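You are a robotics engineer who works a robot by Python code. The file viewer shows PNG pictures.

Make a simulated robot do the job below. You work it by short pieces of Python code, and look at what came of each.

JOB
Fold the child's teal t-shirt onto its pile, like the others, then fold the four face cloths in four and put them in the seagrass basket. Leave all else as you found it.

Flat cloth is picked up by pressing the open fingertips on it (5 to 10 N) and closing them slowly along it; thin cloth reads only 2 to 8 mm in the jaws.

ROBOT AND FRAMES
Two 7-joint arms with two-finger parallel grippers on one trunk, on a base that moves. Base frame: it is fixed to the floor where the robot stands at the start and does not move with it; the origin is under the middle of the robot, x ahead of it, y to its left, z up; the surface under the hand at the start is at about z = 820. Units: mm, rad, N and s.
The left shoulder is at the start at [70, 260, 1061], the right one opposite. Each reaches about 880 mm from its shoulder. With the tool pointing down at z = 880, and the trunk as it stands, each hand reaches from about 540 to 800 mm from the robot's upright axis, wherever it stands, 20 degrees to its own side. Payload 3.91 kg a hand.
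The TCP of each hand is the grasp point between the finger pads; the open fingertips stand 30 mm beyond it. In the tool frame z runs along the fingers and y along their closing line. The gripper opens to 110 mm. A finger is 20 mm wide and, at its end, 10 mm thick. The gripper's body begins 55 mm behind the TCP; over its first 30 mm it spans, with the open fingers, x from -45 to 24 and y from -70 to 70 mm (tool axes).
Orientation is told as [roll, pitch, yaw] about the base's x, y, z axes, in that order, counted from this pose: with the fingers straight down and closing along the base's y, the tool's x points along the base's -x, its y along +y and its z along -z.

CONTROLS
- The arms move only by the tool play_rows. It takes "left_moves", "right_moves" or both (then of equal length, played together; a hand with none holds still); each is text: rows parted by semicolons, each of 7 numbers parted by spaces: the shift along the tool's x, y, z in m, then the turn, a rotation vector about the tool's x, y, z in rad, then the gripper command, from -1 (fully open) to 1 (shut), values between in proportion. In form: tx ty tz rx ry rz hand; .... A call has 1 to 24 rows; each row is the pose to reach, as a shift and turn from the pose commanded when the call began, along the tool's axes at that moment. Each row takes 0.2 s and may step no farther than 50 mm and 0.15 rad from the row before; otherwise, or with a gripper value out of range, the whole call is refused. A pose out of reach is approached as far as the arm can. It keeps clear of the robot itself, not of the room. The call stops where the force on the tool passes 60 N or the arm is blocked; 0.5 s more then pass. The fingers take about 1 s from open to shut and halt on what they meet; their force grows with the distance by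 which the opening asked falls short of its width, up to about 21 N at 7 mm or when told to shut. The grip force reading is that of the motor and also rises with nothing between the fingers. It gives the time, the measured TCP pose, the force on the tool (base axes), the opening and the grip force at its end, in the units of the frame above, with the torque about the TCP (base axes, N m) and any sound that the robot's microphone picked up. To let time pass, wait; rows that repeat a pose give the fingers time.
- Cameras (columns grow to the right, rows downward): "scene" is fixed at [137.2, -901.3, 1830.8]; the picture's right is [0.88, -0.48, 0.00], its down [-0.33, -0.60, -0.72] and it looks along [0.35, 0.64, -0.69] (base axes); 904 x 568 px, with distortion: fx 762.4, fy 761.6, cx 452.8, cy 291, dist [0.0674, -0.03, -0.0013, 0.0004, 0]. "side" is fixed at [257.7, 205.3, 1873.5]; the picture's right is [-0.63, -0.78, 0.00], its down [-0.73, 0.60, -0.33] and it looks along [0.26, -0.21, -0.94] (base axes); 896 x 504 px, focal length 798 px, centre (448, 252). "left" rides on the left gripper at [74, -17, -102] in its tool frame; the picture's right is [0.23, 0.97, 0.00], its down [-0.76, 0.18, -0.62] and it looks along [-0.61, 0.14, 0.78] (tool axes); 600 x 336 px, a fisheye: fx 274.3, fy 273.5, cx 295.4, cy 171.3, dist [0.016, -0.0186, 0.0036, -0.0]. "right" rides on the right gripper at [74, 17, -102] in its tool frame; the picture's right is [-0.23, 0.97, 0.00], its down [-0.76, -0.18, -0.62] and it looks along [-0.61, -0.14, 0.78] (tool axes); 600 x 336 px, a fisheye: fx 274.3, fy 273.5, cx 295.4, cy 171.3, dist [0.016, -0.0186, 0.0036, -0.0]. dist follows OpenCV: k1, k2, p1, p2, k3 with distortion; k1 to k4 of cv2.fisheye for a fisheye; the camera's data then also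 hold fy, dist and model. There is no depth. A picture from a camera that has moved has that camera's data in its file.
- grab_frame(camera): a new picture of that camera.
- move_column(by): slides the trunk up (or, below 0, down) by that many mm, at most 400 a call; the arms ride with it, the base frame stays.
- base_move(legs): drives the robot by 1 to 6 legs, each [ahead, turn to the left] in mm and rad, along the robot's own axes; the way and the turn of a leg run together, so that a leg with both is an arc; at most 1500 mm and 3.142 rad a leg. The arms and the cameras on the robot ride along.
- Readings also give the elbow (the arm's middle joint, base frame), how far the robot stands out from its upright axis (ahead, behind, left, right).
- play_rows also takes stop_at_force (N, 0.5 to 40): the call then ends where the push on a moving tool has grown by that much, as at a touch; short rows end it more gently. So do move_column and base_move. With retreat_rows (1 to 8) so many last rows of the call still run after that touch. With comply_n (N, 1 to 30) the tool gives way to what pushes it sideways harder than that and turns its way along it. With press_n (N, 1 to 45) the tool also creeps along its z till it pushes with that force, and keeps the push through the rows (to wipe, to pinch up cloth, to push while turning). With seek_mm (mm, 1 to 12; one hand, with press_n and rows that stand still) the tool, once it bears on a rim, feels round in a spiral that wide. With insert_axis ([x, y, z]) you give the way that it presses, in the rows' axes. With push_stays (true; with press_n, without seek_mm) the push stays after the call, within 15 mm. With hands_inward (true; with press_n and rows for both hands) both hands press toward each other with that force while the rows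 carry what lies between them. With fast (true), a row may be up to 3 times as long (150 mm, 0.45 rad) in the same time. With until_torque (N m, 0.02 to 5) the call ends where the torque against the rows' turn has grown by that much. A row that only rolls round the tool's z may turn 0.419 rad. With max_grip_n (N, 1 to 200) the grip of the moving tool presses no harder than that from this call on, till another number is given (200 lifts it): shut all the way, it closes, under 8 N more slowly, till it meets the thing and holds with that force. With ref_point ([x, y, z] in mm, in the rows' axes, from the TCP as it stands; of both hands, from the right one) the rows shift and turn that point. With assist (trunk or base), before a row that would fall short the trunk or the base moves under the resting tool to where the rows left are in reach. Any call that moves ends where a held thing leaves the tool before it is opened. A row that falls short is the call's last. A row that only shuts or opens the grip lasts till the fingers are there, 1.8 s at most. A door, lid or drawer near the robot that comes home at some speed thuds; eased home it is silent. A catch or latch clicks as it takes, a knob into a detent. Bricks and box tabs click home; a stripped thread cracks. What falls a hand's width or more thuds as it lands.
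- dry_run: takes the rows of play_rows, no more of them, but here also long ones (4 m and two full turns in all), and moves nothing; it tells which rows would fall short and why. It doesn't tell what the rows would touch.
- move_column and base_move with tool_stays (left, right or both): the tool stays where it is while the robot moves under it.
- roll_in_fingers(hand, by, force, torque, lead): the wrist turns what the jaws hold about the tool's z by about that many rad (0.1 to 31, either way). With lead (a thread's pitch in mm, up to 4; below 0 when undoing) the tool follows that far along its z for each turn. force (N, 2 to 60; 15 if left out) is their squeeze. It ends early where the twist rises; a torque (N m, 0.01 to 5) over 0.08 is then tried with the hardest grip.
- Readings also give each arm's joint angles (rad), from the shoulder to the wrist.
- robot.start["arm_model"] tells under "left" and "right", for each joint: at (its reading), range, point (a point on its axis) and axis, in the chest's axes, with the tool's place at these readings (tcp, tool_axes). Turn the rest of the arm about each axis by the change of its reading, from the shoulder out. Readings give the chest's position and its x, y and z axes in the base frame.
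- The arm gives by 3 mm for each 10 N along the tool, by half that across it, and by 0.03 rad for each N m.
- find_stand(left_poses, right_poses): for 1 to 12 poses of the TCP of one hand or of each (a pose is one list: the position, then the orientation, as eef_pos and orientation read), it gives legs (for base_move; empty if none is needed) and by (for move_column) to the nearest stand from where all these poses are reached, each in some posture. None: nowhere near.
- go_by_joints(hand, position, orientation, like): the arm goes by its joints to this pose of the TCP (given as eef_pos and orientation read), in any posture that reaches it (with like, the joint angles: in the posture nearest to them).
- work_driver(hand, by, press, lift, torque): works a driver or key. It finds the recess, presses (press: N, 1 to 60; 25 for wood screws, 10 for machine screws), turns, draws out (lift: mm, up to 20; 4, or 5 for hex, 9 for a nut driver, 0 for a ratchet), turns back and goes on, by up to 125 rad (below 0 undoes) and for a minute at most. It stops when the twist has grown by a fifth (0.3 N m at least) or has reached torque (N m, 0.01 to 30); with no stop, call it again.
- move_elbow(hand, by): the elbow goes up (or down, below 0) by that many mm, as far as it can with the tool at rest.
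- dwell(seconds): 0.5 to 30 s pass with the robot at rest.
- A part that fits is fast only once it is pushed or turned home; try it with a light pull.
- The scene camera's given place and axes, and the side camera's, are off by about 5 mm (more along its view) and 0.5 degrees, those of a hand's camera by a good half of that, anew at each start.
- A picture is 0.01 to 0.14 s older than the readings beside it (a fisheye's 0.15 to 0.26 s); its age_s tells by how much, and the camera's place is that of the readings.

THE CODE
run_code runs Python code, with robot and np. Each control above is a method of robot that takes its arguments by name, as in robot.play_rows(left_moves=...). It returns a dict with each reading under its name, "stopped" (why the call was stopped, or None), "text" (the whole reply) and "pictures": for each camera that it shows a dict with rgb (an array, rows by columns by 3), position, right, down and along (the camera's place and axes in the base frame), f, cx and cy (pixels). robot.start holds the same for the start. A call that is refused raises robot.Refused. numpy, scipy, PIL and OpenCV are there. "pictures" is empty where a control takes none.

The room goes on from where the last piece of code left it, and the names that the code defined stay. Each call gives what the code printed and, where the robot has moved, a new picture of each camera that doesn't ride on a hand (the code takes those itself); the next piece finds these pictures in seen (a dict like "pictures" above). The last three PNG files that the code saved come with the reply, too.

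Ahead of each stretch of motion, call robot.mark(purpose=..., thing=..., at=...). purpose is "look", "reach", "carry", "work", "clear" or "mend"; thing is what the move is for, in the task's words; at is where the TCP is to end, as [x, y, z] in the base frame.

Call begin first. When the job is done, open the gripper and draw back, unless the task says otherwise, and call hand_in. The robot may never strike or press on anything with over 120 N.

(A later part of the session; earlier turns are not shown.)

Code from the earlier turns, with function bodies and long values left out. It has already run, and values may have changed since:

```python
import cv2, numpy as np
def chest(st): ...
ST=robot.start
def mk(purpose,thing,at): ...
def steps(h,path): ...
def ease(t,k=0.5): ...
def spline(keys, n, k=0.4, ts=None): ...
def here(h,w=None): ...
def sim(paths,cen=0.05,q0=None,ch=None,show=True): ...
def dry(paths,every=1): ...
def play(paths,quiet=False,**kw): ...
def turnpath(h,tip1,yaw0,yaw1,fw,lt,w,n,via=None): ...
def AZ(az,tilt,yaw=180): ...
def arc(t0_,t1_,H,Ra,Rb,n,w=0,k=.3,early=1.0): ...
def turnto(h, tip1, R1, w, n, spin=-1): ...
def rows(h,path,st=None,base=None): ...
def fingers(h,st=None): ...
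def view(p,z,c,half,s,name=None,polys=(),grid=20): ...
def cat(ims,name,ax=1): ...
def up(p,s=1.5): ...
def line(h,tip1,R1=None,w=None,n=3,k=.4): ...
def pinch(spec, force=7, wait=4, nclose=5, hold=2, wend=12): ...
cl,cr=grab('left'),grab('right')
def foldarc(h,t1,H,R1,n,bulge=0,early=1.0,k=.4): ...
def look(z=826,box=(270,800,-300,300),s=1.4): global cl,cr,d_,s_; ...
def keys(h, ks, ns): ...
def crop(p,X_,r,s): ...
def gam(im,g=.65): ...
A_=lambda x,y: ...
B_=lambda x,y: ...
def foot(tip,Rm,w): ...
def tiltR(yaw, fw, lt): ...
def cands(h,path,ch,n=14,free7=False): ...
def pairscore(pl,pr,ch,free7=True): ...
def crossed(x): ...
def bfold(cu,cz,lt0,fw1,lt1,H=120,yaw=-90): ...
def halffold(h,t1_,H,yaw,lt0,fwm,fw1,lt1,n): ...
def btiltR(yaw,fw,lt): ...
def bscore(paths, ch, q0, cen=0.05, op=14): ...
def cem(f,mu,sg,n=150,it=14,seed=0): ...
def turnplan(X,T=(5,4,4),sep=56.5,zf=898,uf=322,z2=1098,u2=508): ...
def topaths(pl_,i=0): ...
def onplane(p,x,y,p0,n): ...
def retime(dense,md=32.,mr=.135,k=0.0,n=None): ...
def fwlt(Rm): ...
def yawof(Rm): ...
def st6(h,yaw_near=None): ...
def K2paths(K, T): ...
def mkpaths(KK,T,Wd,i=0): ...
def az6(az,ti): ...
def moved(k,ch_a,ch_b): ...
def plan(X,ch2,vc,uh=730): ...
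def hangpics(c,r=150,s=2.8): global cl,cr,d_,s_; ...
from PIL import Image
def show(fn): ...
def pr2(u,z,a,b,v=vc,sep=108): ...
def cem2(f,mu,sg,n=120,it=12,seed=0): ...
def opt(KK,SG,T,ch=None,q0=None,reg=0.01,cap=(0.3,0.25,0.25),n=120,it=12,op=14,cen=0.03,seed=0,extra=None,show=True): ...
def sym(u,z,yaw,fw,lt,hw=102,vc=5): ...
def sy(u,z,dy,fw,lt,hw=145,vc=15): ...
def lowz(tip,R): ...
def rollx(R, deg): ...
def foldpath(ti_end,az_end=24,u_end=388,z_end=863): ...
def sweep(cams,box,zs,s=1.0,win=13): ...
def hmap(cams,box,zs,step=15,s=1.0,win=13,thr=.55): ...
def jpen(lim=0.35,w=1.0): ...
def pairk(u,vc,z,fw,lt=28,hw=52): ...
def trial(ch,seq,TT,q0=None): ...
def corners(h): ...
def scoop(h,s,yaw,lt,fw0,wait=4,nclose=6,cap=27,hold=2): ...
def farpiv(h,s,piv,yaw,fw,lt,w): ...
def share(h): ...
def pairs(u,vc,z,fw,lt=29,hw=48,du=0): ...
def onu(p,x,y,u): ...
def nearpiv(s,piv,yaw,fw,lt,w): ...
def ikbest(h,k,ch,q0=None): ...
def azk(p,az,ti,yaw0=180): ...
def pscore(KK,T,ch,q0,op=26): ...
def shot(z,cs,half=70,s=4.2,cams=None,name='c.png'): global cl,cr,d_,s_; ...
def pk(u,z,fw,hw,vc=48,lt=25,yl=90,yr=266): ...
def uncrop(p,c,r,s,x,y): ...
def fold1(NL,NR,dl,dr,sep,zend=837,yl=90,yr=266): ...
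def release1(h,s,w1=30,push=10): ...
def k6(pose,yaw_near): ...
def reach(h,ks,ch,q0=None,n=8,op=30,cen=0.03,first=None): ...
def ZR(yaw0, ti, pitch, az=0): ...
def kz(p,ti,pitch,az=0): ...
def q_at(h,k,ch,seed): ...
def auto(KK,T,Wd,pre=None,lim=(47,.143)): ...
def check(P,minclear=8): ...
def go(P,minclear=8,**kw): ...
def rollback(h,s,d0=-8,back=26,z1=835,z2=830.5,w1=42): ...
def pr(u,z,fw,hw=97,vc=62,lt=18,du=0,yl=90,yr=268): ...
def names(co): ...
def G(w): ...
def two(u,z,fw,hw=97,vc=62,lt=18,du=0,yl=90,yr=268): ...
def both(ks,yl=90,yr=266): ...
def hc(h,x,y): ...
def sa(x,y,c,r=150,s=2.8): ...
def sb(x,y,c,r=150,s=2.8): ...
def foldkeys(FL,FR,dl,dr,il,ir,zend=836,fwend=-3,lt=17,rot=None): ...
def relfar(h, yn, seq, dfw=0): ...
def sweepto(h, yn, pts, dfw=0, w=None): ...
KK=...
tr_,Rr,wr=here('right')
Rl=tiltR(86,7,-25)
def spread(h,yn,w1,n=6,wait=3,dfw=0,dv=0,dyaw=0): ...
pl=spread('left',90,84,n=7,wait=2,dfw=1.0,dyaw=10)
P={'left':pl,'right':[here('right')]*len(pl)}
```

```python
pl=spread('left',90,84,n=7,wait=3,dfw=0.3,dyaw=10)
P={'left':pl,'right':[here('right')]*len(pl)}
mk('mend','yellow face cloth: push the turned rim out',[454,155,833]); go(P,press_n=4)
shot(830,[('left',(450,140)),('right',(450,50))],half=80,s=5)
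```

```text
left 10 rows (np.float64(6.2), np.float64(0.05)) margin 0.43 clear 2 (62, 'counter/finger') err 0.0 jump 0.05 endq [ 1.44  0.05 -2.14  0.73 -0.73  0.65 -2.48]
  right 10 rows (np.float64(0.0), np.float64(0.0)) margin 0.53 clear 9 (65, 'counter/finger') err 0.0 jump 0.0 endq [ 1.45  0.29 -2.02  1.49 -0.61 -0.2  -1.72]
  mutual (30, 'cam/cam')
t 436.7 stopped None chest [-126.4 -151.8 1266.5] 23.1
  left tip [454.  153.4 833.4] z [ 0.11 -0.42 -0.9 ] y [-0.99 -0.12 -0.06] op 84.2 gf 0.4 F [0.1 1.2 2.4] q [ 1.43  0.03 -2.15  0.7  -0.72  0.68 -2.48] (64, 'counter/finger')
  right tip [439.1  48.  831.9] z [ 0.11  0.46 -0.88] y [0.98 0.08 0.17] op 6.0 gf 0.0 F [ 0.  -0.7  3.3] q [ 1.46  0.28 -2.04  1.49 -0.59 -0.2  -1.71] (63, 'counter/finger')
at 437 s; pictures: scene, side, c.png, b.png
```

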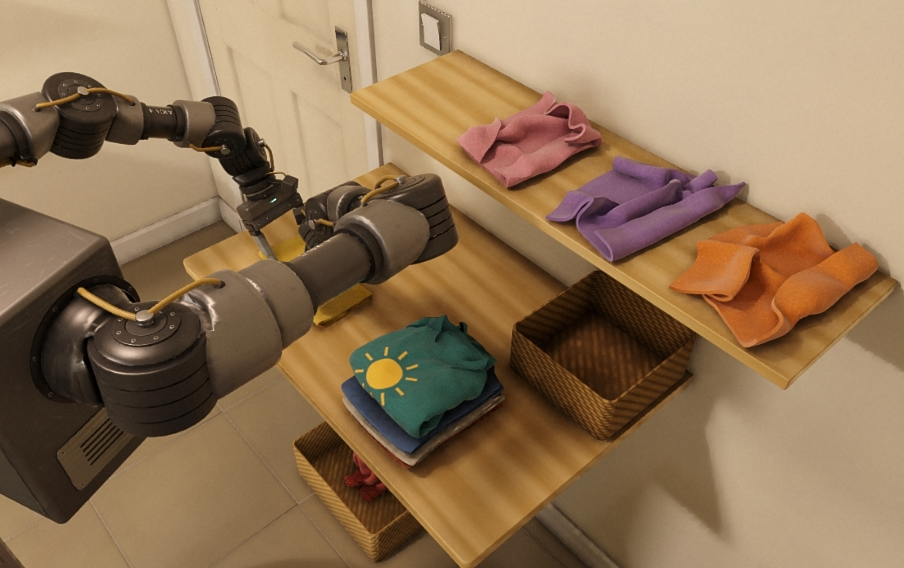

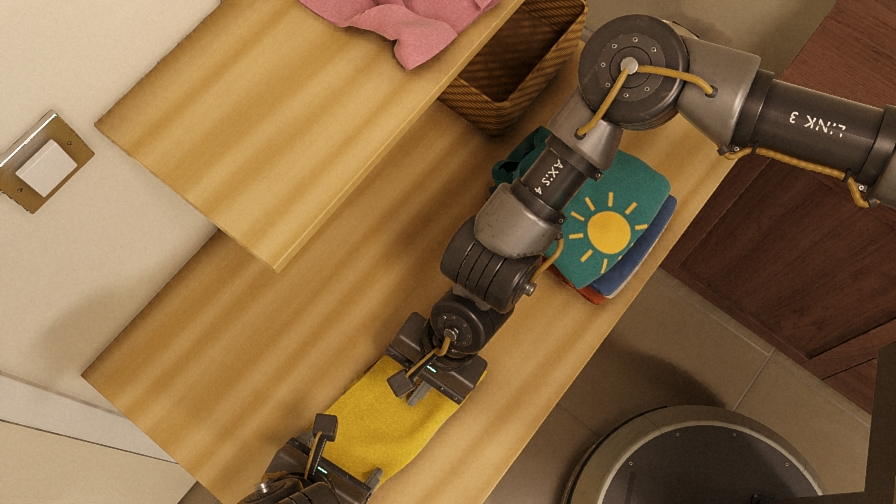

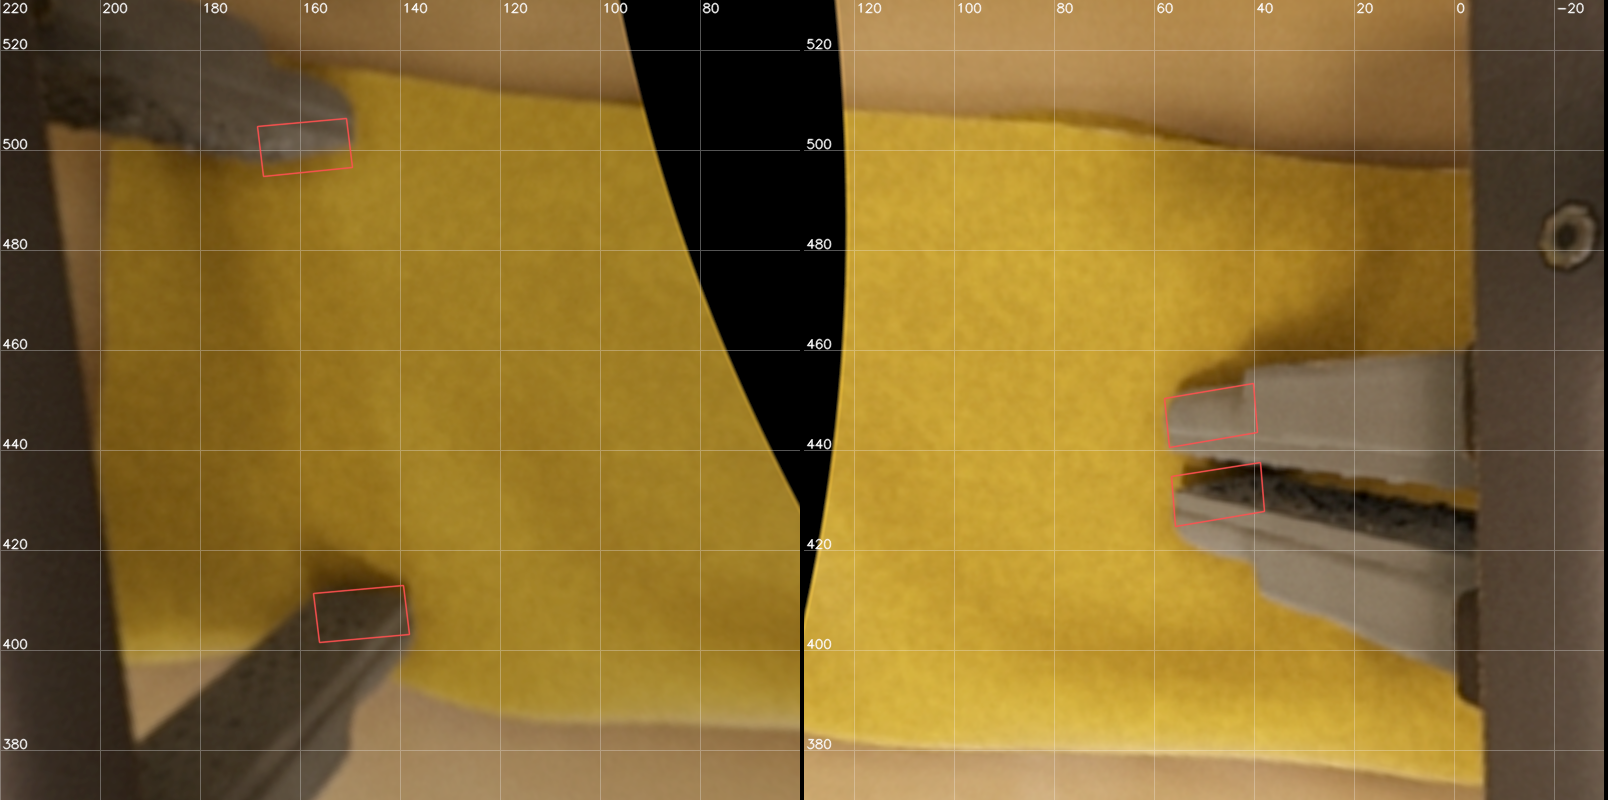

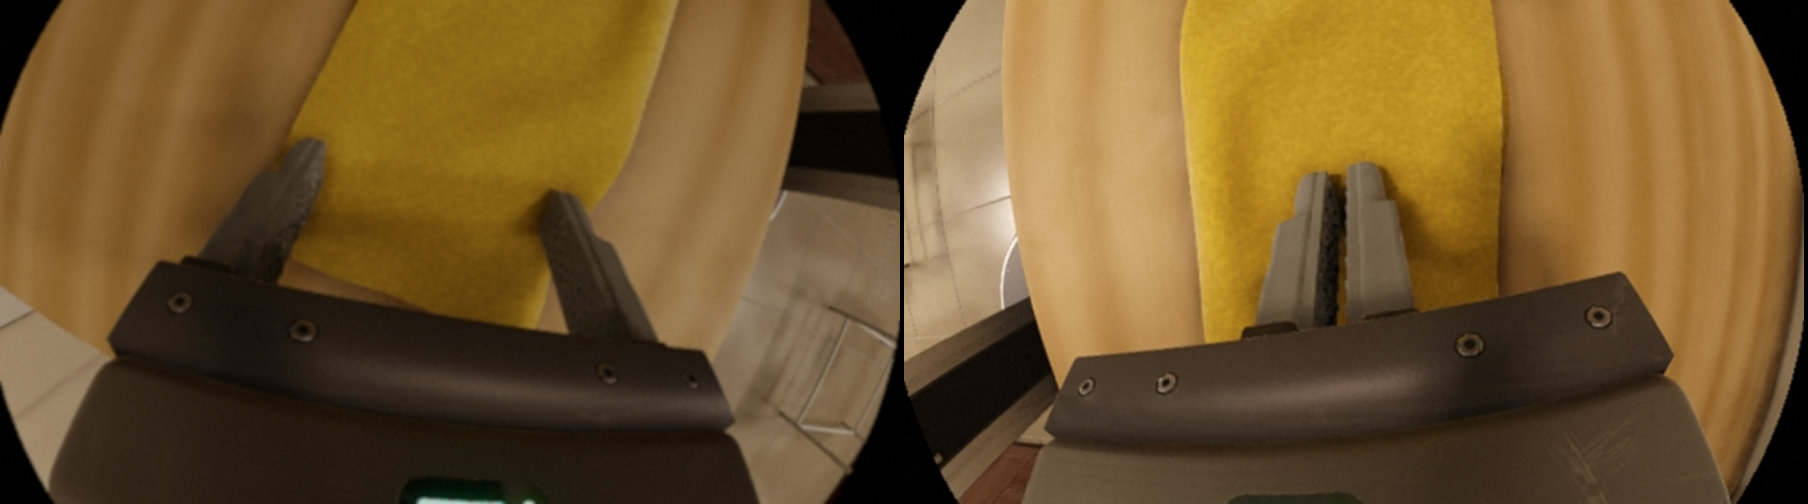

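```python
kp=azk([448,79,842],-6,25); print(np.round(kp,1))
KK={'left':[st6('left',90),[448,165,875,96,10,-23],[415,200,985,96,16,-18],[385,205,1080,96,22,-15]],
    'right':[st6('right',270),[439,44,862,266,9,24],[442,58,878,212,20,8],list(kp)]}
SG={'left':[[0]*6,[0]*6,[10,10,10,5,5,5],[0]*6],'right':[[0]*6,[0,0,0,4,3,3],[5,5,5,10,5,5],[0]*6]}
K1,Q1=opt(KK,SG,[3,6,6],n=60,it=6,op=50)
P=auto(K1,[3,6,6],{'left':[84,84,55,36],'right':[6,10,40,50]}); print(check(P))
print({k:v for k,v in ST.items() if 'stand' in k or 'out' in k})
```

```text
[448.   79.  842.  174.   24.9  -2.8]
score 0.0 [[0.91 0.84 0.31 0.77 0.39]]
left [[454, 153, 833, 96, 7, -25], [448, 165, 875, 96, 10, -23], [415, 200, 985, 96, 16, -18], [385, 205, 1080, 96, 22, -15]] endq [ 1.92  0.52 -1.9   1.7  -0.94  0.19 -2.18]
right [[439, 48, 832, 277, 7, 27], [439, 44, 862, 266, 9, 24], [442, 58, 878, 212, 20, 8], [448, 79, 842, 174, 25, -3]] endq [ 1.39 -0.2  -1.88  0.96 -1.31 -0.42  0.14]
  left 17 rows (np.float64(17.5), np.float64(0.023)) margin 0.46 clear 0 (77, 'counter/finger') err 0.0 jump 0.1 endq [ 1.92  0.52 -1.9   1.7  -0.94  0.19 -2.18]
  right 17 rows (np.float64(12.7), np.float64(0.13)) margin 0.16 clear 0 (73, 'counter/finger') err 0.0 jump 0.15 endq [ 1.39 -0.2  -1.89  0.96 -1.3  -0.42  0.14]
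  mutual (40, 'cam/w5')
True
{"left joints allow a turn about the tool's z of": [0.873, -5.934], "right joints allow a turn about the tool's z of": [5.585, -1.571], 'stands out': [720.0, 280.0, 330.0, 420.0]}
at 437 s; pictures: none, as the robot has not moved
```

```python
qp=Q1['right']; ch1=chest(ST)
klift=azk([455,50,945],-6,28)
ql=q_at('right',klift,ch1,qp)
res={}
for hd in (10,3,-4):
    ch2=np.array(ch1,float); ch2[3]=np.radians(hd)
    k0=moved(klift,ch1,ch2)
    KB={'right':[k0,[600,-200,949,172,48,3],[676,-315,942,180,58,0],[684,-415,931,180,53,5],[686,-470,895,180,42,-3]]}
    SB={'right':[[0]*6,[15,15,4,6,7,6],[4,4,3,4,6,6],[3,3,3,3,6,6],[3,3,6,3,6,6]]}
    print(hd,np.round(k0))
    res[hd]=opt(KB,SB,[5,4,4,4],ch=ch2,q0={'right':ql},n=100,it=10,op=14,cap=(0.3,0.2,0.25))
```

```text
10 [486. -87. 945. 161.  27. -10.]
score -0.009 [[0.36 0.2 ]]
right [[486, -87, 945, 161, 27, -10], [612, -227, 947, 176, 41, 10], [676, -315, 942, 180, 56, 3], [683, -419, 929, 177, 53, 2], [685, -472, 912, 180, 48, 2]] endq [ 1.64  0.75 -2.35  1.34 -0.25 -0.39 -0.83]
3 [ 489. -162.  945.  154.   26.  -13.]
score -0.005 [[0.31 0.21]]
right [[489, -162, 945, 154, 26, -13], [604, -190, 948, 174, 44, 6], [675, -313, 943, 176, 53, 1], [685, -416, 931, 178, 52, 5], [686, -471, 912, 179, 47, 1]] endq [ 1.61  0.52 -2.36  1.17 -0.28 -0.29 -0.75]
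-4 [ 483. -237.  945.  147.   24.  -16.]
score -0.003 [[0.33 0.22]]
right [[483, -237, 945, 147, 24, -16], [607, -198, 949, 174, 46, 3], [676, -314, 942, 179, 55, 2], [684, -415, 931, 179, 51, 7], [687, -470, 908, 180, 46, -1]] endq [ 1.56  0.29 -2.36  0.93 -0.32 -0.14 -0.75]
at 437 s; pictures: none, as the robot has not moved
```

```python
mk('reach','yellow face cloth: its middle, for the second fold',[448,79,842]); go(P)
look(829,(300,600,-110,270),2.3)
Image.fromarray(gam(view(cr,829,(450,79),150,2.8,polys=foot(*here('right'))),.8)).save('c.png')
```

```text
left 17 rows (np.float64(17.5), np.float64(0.023)) margin 0.46 clear 0 (77, 'counter/finger') err 0.0 jump 0.1 endq [ 1.92  0.52 -1.9   1.7  -0.94  0.19 -2.18]
  right 17 rows (np.float64(12.7), np.float64(0.13)) margin 0.16 clear 0 (73, 'counter/finger') err 0.0 jump 0.15 endq [ 1.39 -0.2  -1.89  0.96 -1.3  -0.42  0.14]
  mutual (40, 'cam/w5')
t 440.6 stopped None chest [-125.4 -151.4 1265.1] 23.1
  left tip [ 385.8  204.4 1078.8] z [ 0.37 -0.24 -0.9 ] y [-0.93 -0.14 -0.34] op 36.1 gf 0.1 F [0.5 0.5 0.3] q [ 1.93  0.52 -1.9   1.7  -0.93  0.18 -2.18] (207, 'shelf/cam')
  right tip [448.2  79.7 840. ] z [ 0.42 -0.05 -0.91] y [-0.1  -0.99  0.  ] op 50.1 gf 0.0 F [-0.6 -0.4  0. ] q [ 1.4  -0.21 -1.89  0.96 -1.31 -0.41  0.14] (74, 'counter/finger')
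at 441 s; pictures: scene, side, a.png, b.png, c.png
```

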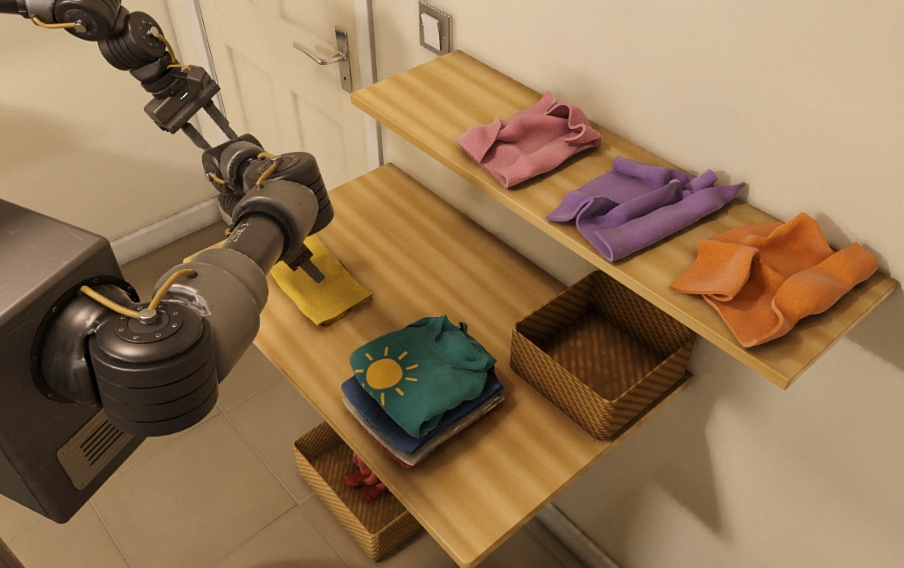

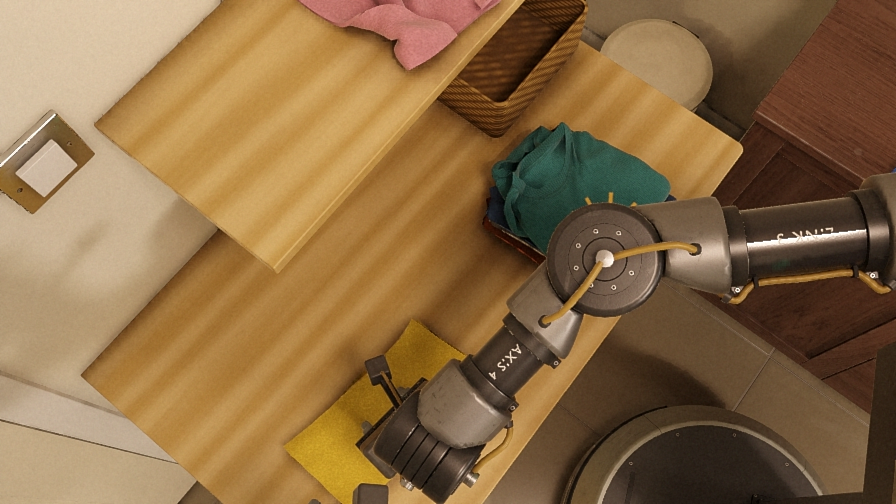

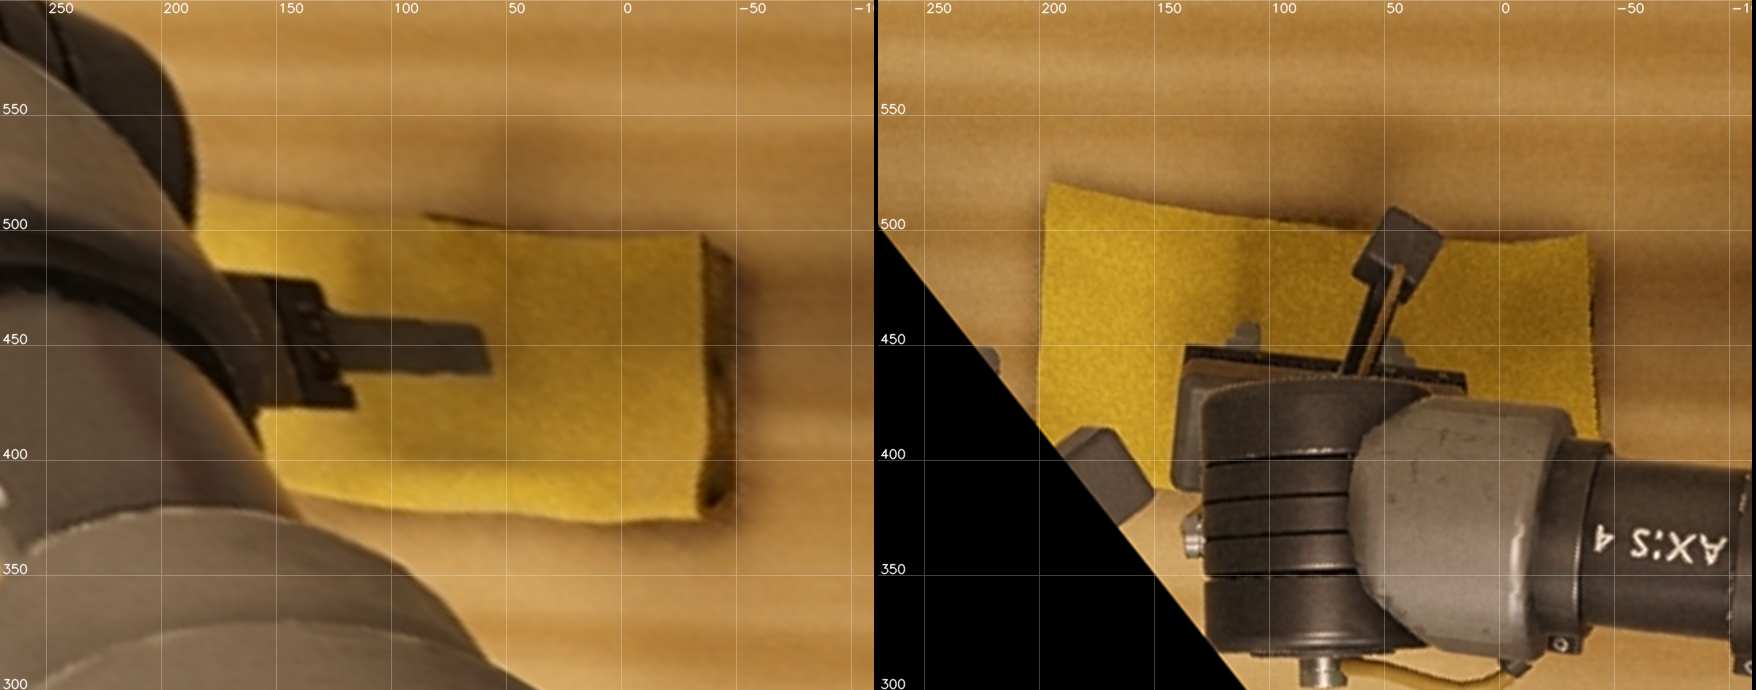

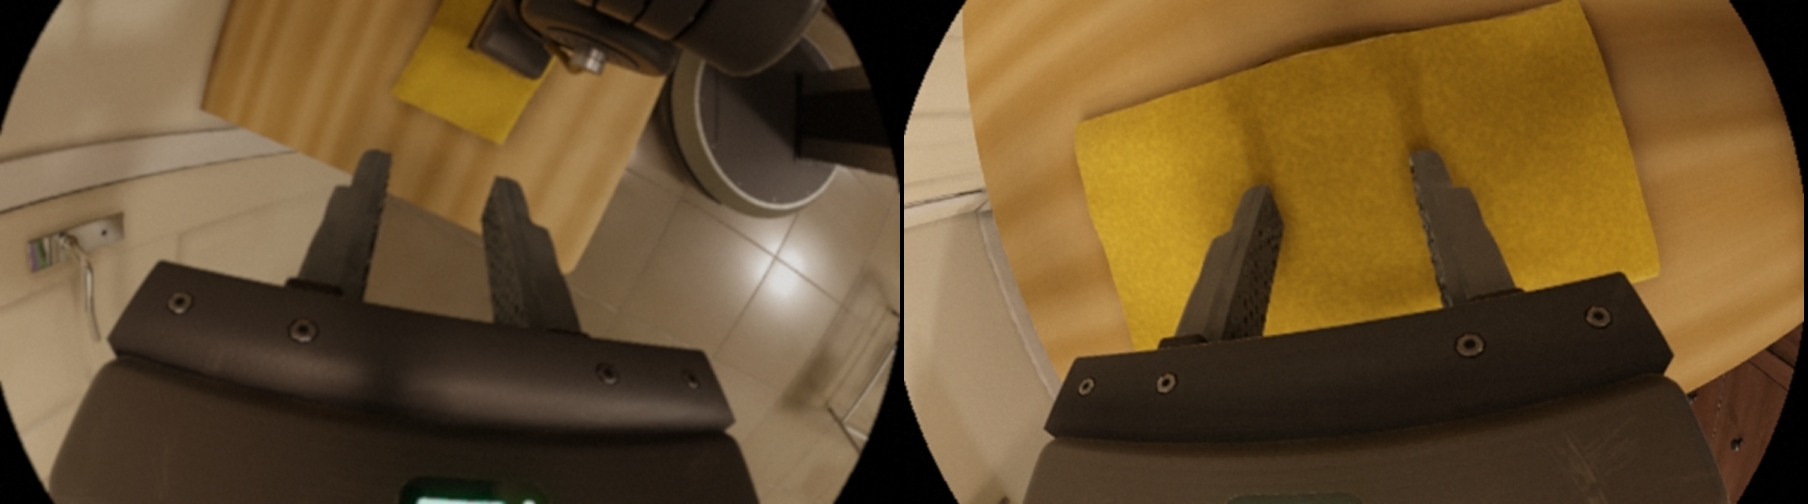

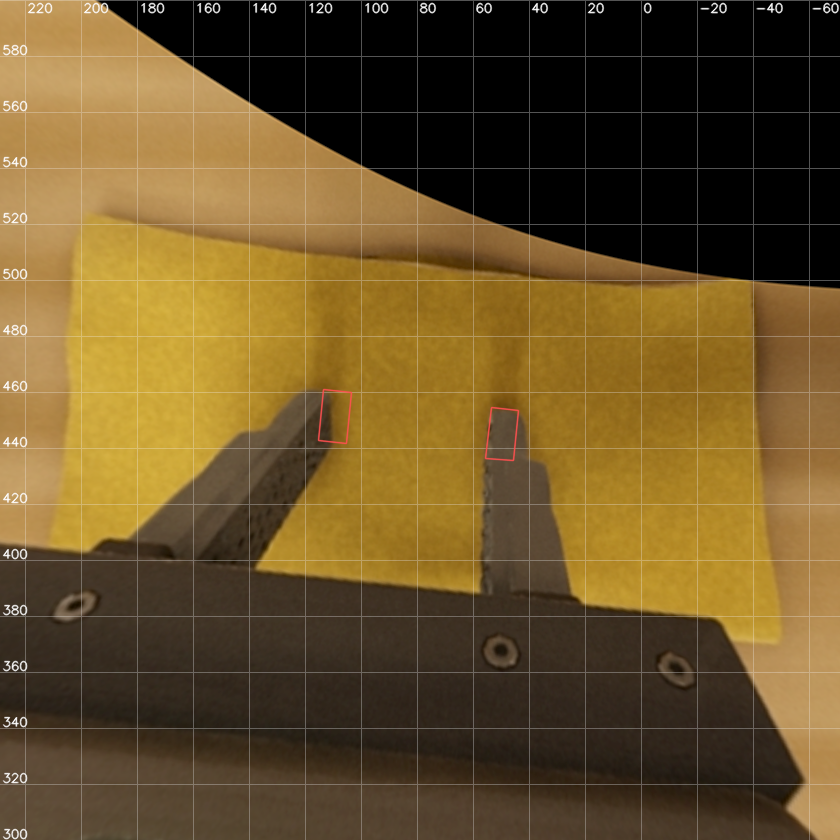

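```python
mk('reach','yellow face cloth: pinch its middle',[451,79,831])
r=pinch({'right':0},force=8,wait=3,nclose=6,hold=2,wend=14)
hangpics((450,79,850),r=90,s=4.6)
```

```text
t 444.4 stopped None chest [-126.7 -151.5 1265.2] 23.1
  left tip [ 383.9  204.1 1079.3] z [ 0.37 -0.24 -0.9 ] y [-0.93 -0.14 -0.34] op 36.1 gf 0.1 F [0.9 0.7 0.3] q [ 1.93  0.52 -1.9   1.71 -0.93  0.18 -2.18] (209, 'shelf/cam')
  right tip [453.7  78.9 830.8] z [ 0.42 -0.05 -0.91] y [-0.11 -0.99  0.01] op 8.8 gf 19.7 F [-0.4 -1.3 10. ] q [ 1.38 -0.22 -1.91  0.9  -1.27 -0.41  0.1 ] (64, 'counter/finger')
at 444 s; pictures: scene, side, a.png, b.png
```

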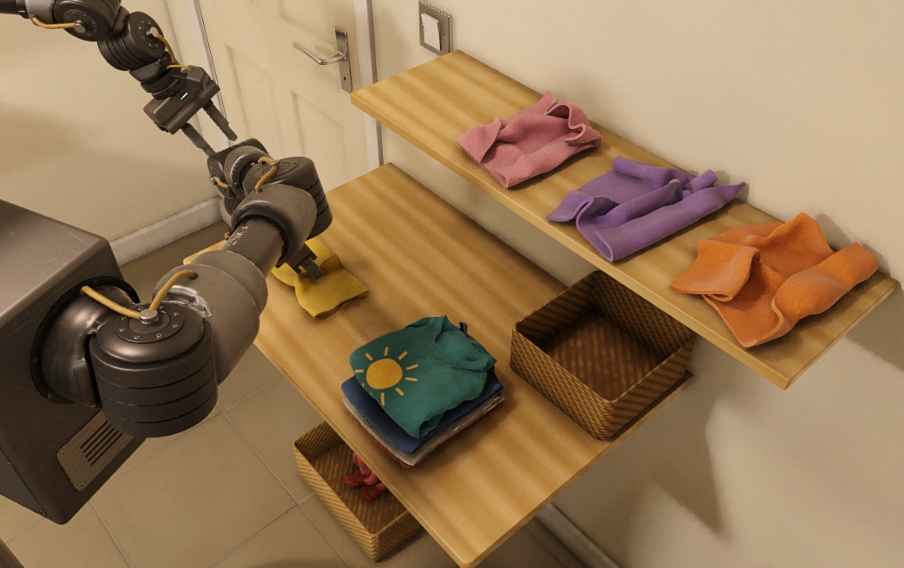

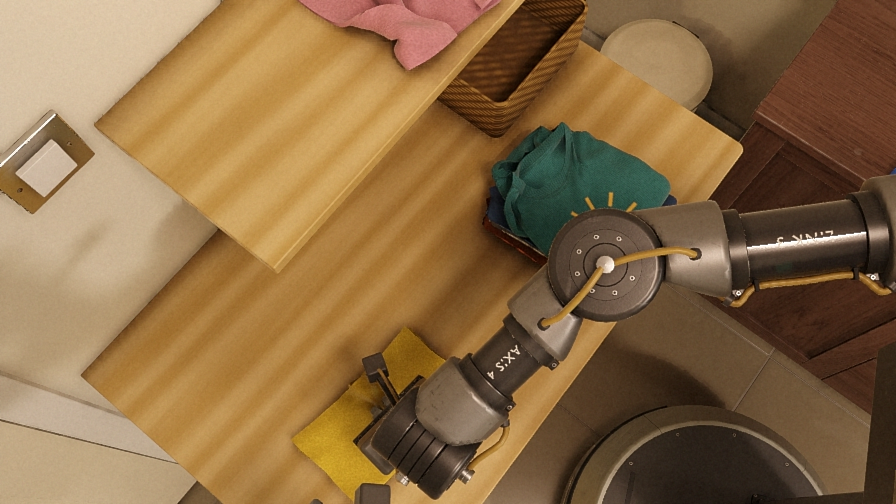

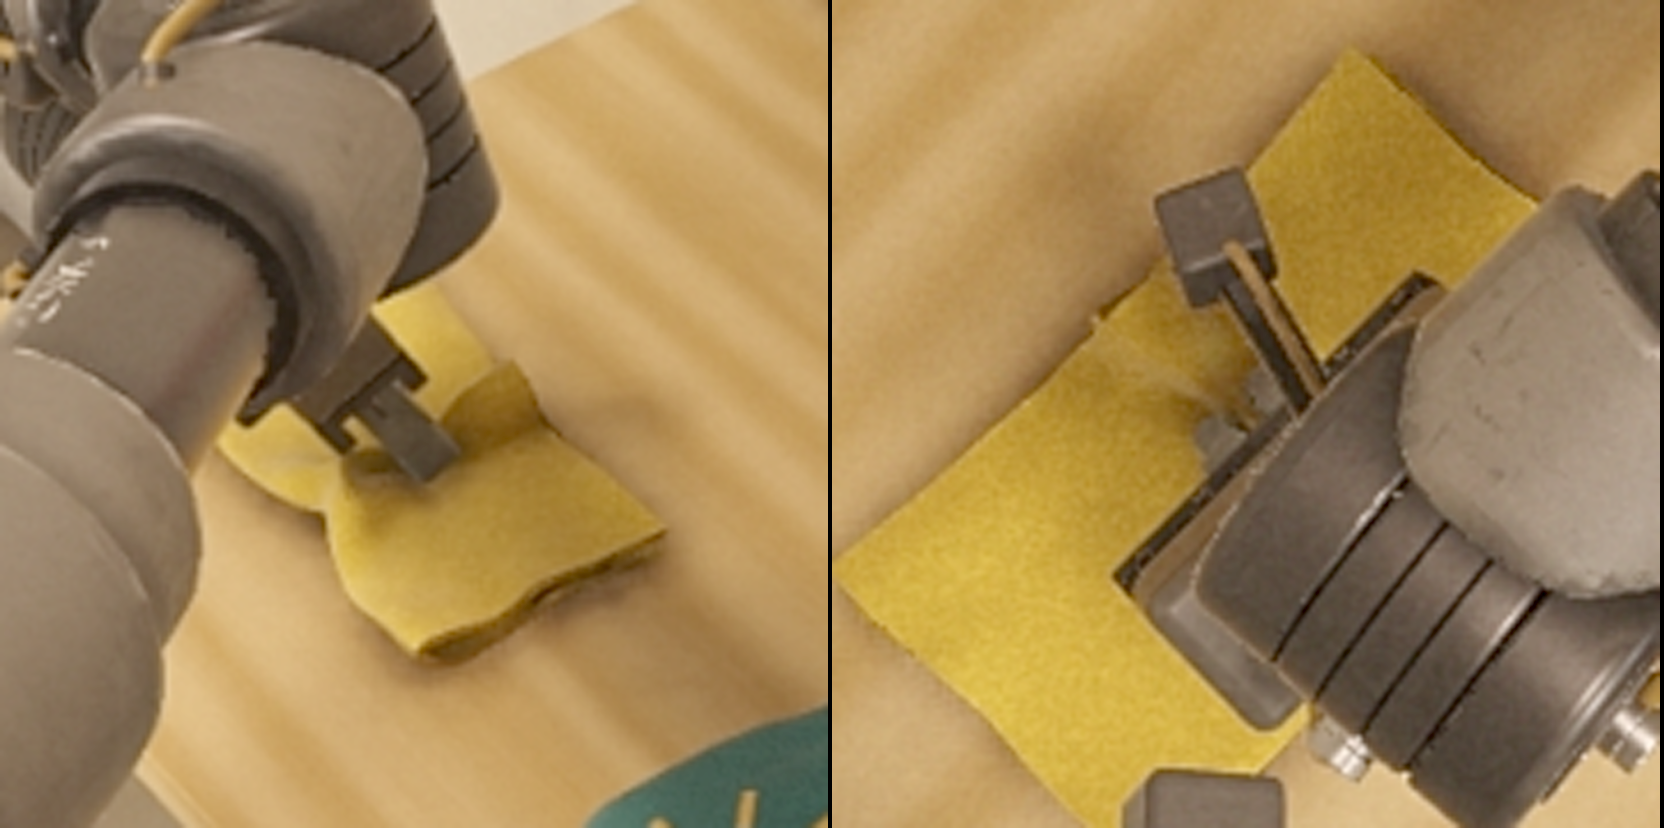

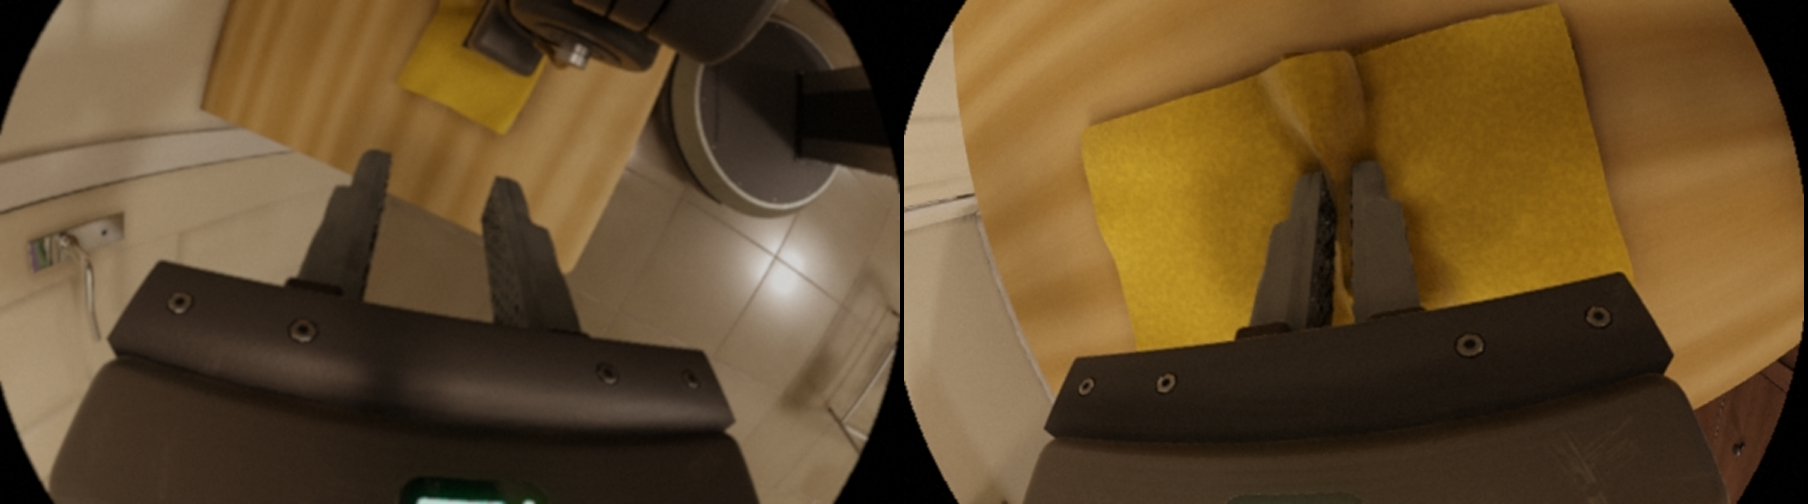

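```python
KK={'right':[st6('right',180),azk([454,79,890],-6,25),azk([456,72,945],-6,27)]}
P=auto(KK,[4,4],[0,0,0]); mk('work','yellow face cloth: second fold',[456,72,945]); go(P)
hangpics((455,72,890),r=90,s=4.6)
```

```text
right 8 rows (np.float64(15.2), np.float64(0.013)) margin 0.05 clear 7 (83, 'shelf/cam') err 0.0 jump 0.04 endq [ 1.63 -0.16 -1.91  1.19 -1.41 -0.26  0.31]
  mutual (-2, 'cam/w5')
Traceback (most recent call last):
  File "code235", line 2, in <module>
    P=auto(KK,[4,4],[0,0,0]); mk('work','yellow face cloth: second fold',[456,72,945]); go(P)
                                                                                        ~~^^^
  File "code196", line 26, in go
    assert check(P,minclear),'check failed'
           ~~~~~^^^^^^^^^^^^
AssertionError: check failed
at 444 s; pictures: none, as the robot has not moved
```

```python
KK={'right':[st6('right',180),azk([454,76,890],-6,25),azk([462,50,946],-4,28)],
    'left':[st6('left',90),[376,216,1115,98,24,-15],[365,225,1150,100,26,-15]]}
P=auto(KK,[4,4],{'right':[0,0,0],'left':[36,36,36]}); mk('work','yellow face cloth: second fold',[462,50,946]); go(P)
hangpics((460,55,890),r=90,s=4.6)
```

```text
right 8 rows (np.float64(16.4), np.float64(0.023)) margin 0.06 clear 7 (79, 'shelf/cam') err 0.0 jump 0.07 endq [ 1.65 -0.09 -1.92  1.32 -1.4  -0.3   0.34]
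  left 8 rows (np.float64(9.7), np.float64(0.012)) margin 0.48 clear 0 (214, 'shelf/cam') err 0.0 jump 0.02 endq [ 2.06  0.61 -1.86  1.78 -0.98  0.23 -2.09]
  mutual (61, 'finger/w5')
t 446.5 stopped None chest [-125.9 -151.1 1265.1] 23.1
  left tip [ 366.2  225.8 1150.1] z [ 0.42 -0.23 -0.87] y [-0.9  -0.22 -0.38] op 36.1 gf 0.1 F [0.5 0.5 0.4] q [ 2.05  0.61 -1.84  1.78 -1.    0.23 -2.09] (260, 'shelf/body')
  right tip [463.2  49.2 942. ] z [ 0.46 -0.03 -0.89] y [-0.07 -1.   -0.  ] op 7.3 gf 16.5 F [-0.3 -0.  -0.2] q [ 1.73 -0.13 -2.09  1.36 -1.26 -0.18  0.41] (79, 'shelf/cam')
at 448 s; pictures: scene, side, a.png, b.png
```

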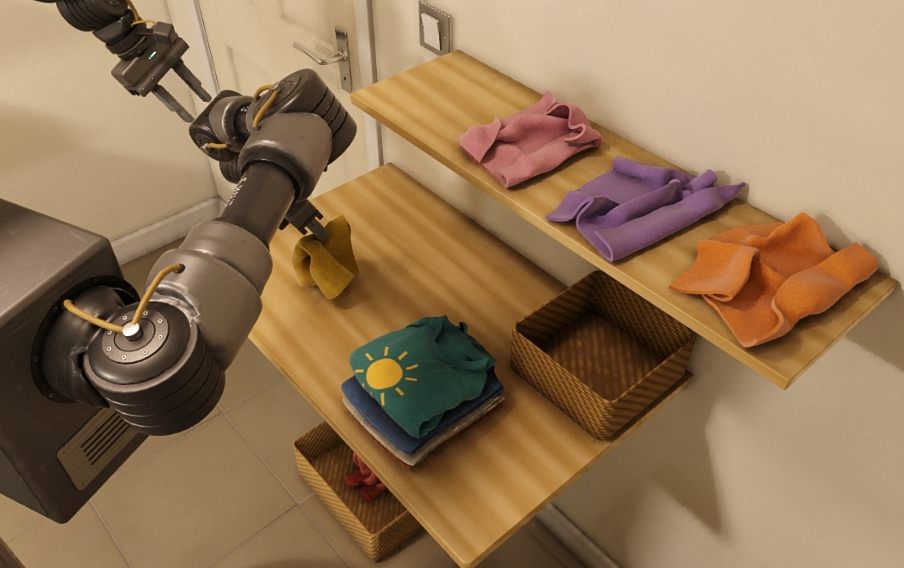

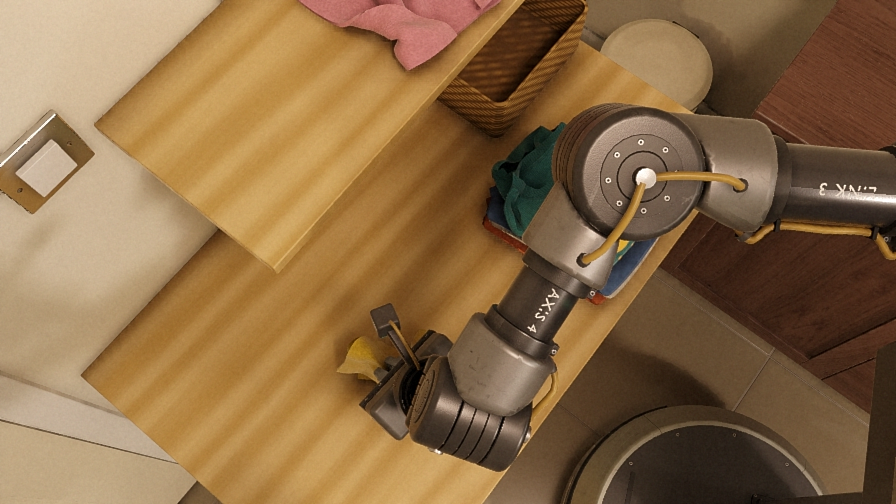

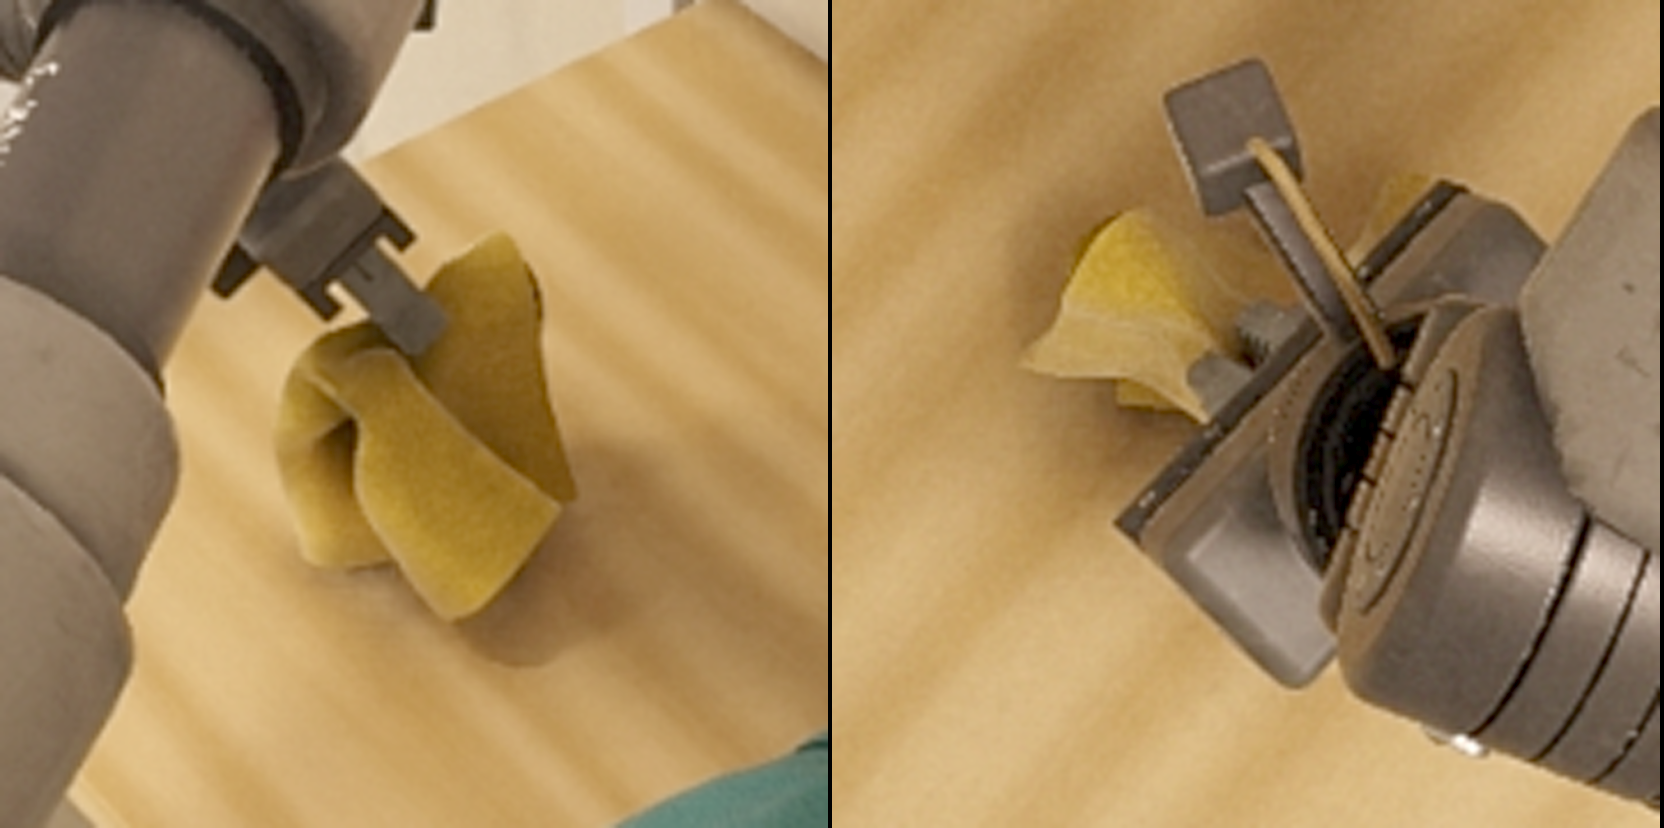

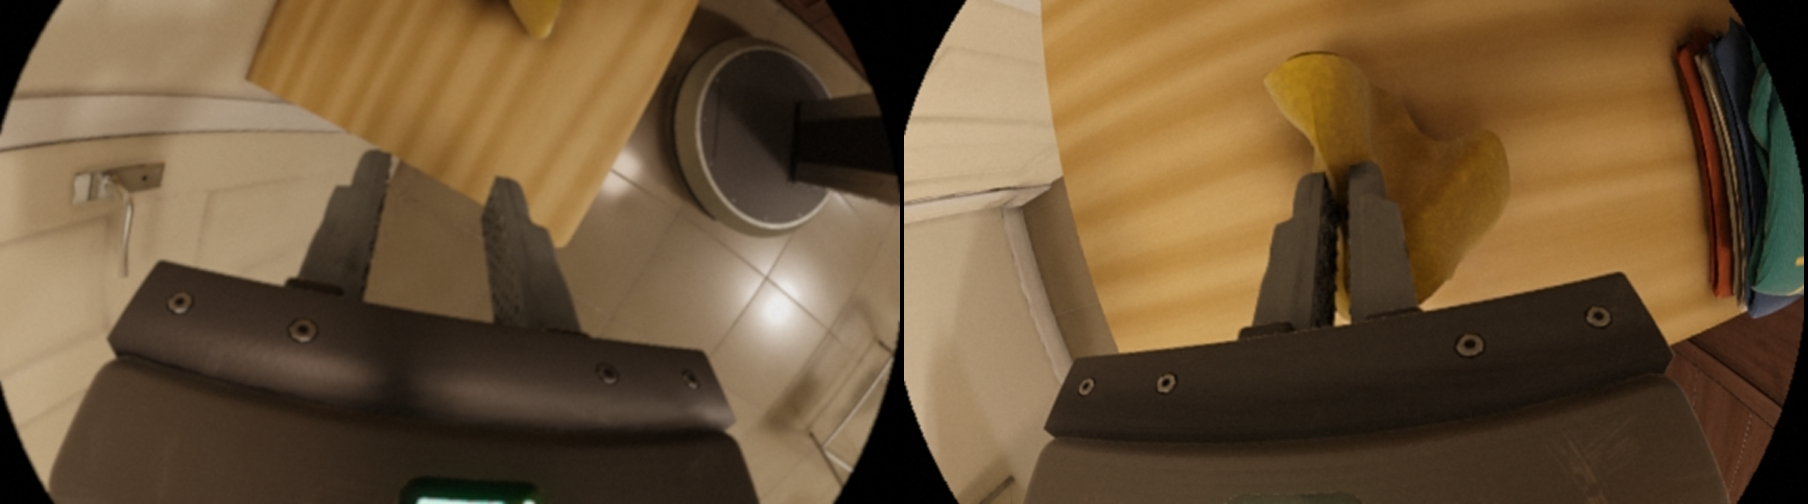

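```python
KK={'right':[st6('right',180),[468,12,915,182,27,4],[478,-30,874,186,26,11],[488,-70,850,188,25,16]]}
P=auto(KK,[3,3,4],[0]*4); mk('work','yellow face cloth: lay the second fold flat',[488,-70,850]); go(P)
hangpics((480,-30,850),r=90,s=4.6)
```

```text
right 10 rows (np.float64(22.5), np.float64(0.045)) margin 0.25 clear 9 (20, 'pile/body') err 0.0 jump 0.07 endq [ 1.6   0.38 -2.21  1.75 -0.74 -0.54 -0.04]
  mutual (97, 'cam/w5')
t 451.2 stopped None chest [-125.8 -151.4 1265.6] 23.1
  left tip [ 366.   225.4 1149.7] z [ 0.42 -0.23 -0.87] y [-0.9  -0.22 -0.38] op 36.1 gf 0.1 F [0.6 0.8 0.3] q [ 2.05  0.61 -1.84  1.78 -1.    0.23 -2.09] (260, 'shelf/body')
  right tip [488.7 -69.7 849.7] z [ 0.42  0.25 -0.87] y [ 0.19 -0.96 -0.19] op 6.9 gf 15.1 F [-0.2  0.5  1.1] q [ 1.57  0.39 -2.17  1.75 -0.76 -0.56 -0.06] (20, 'pile/body')
at 451 s; pictures: scene, side, a.png, b.png
```

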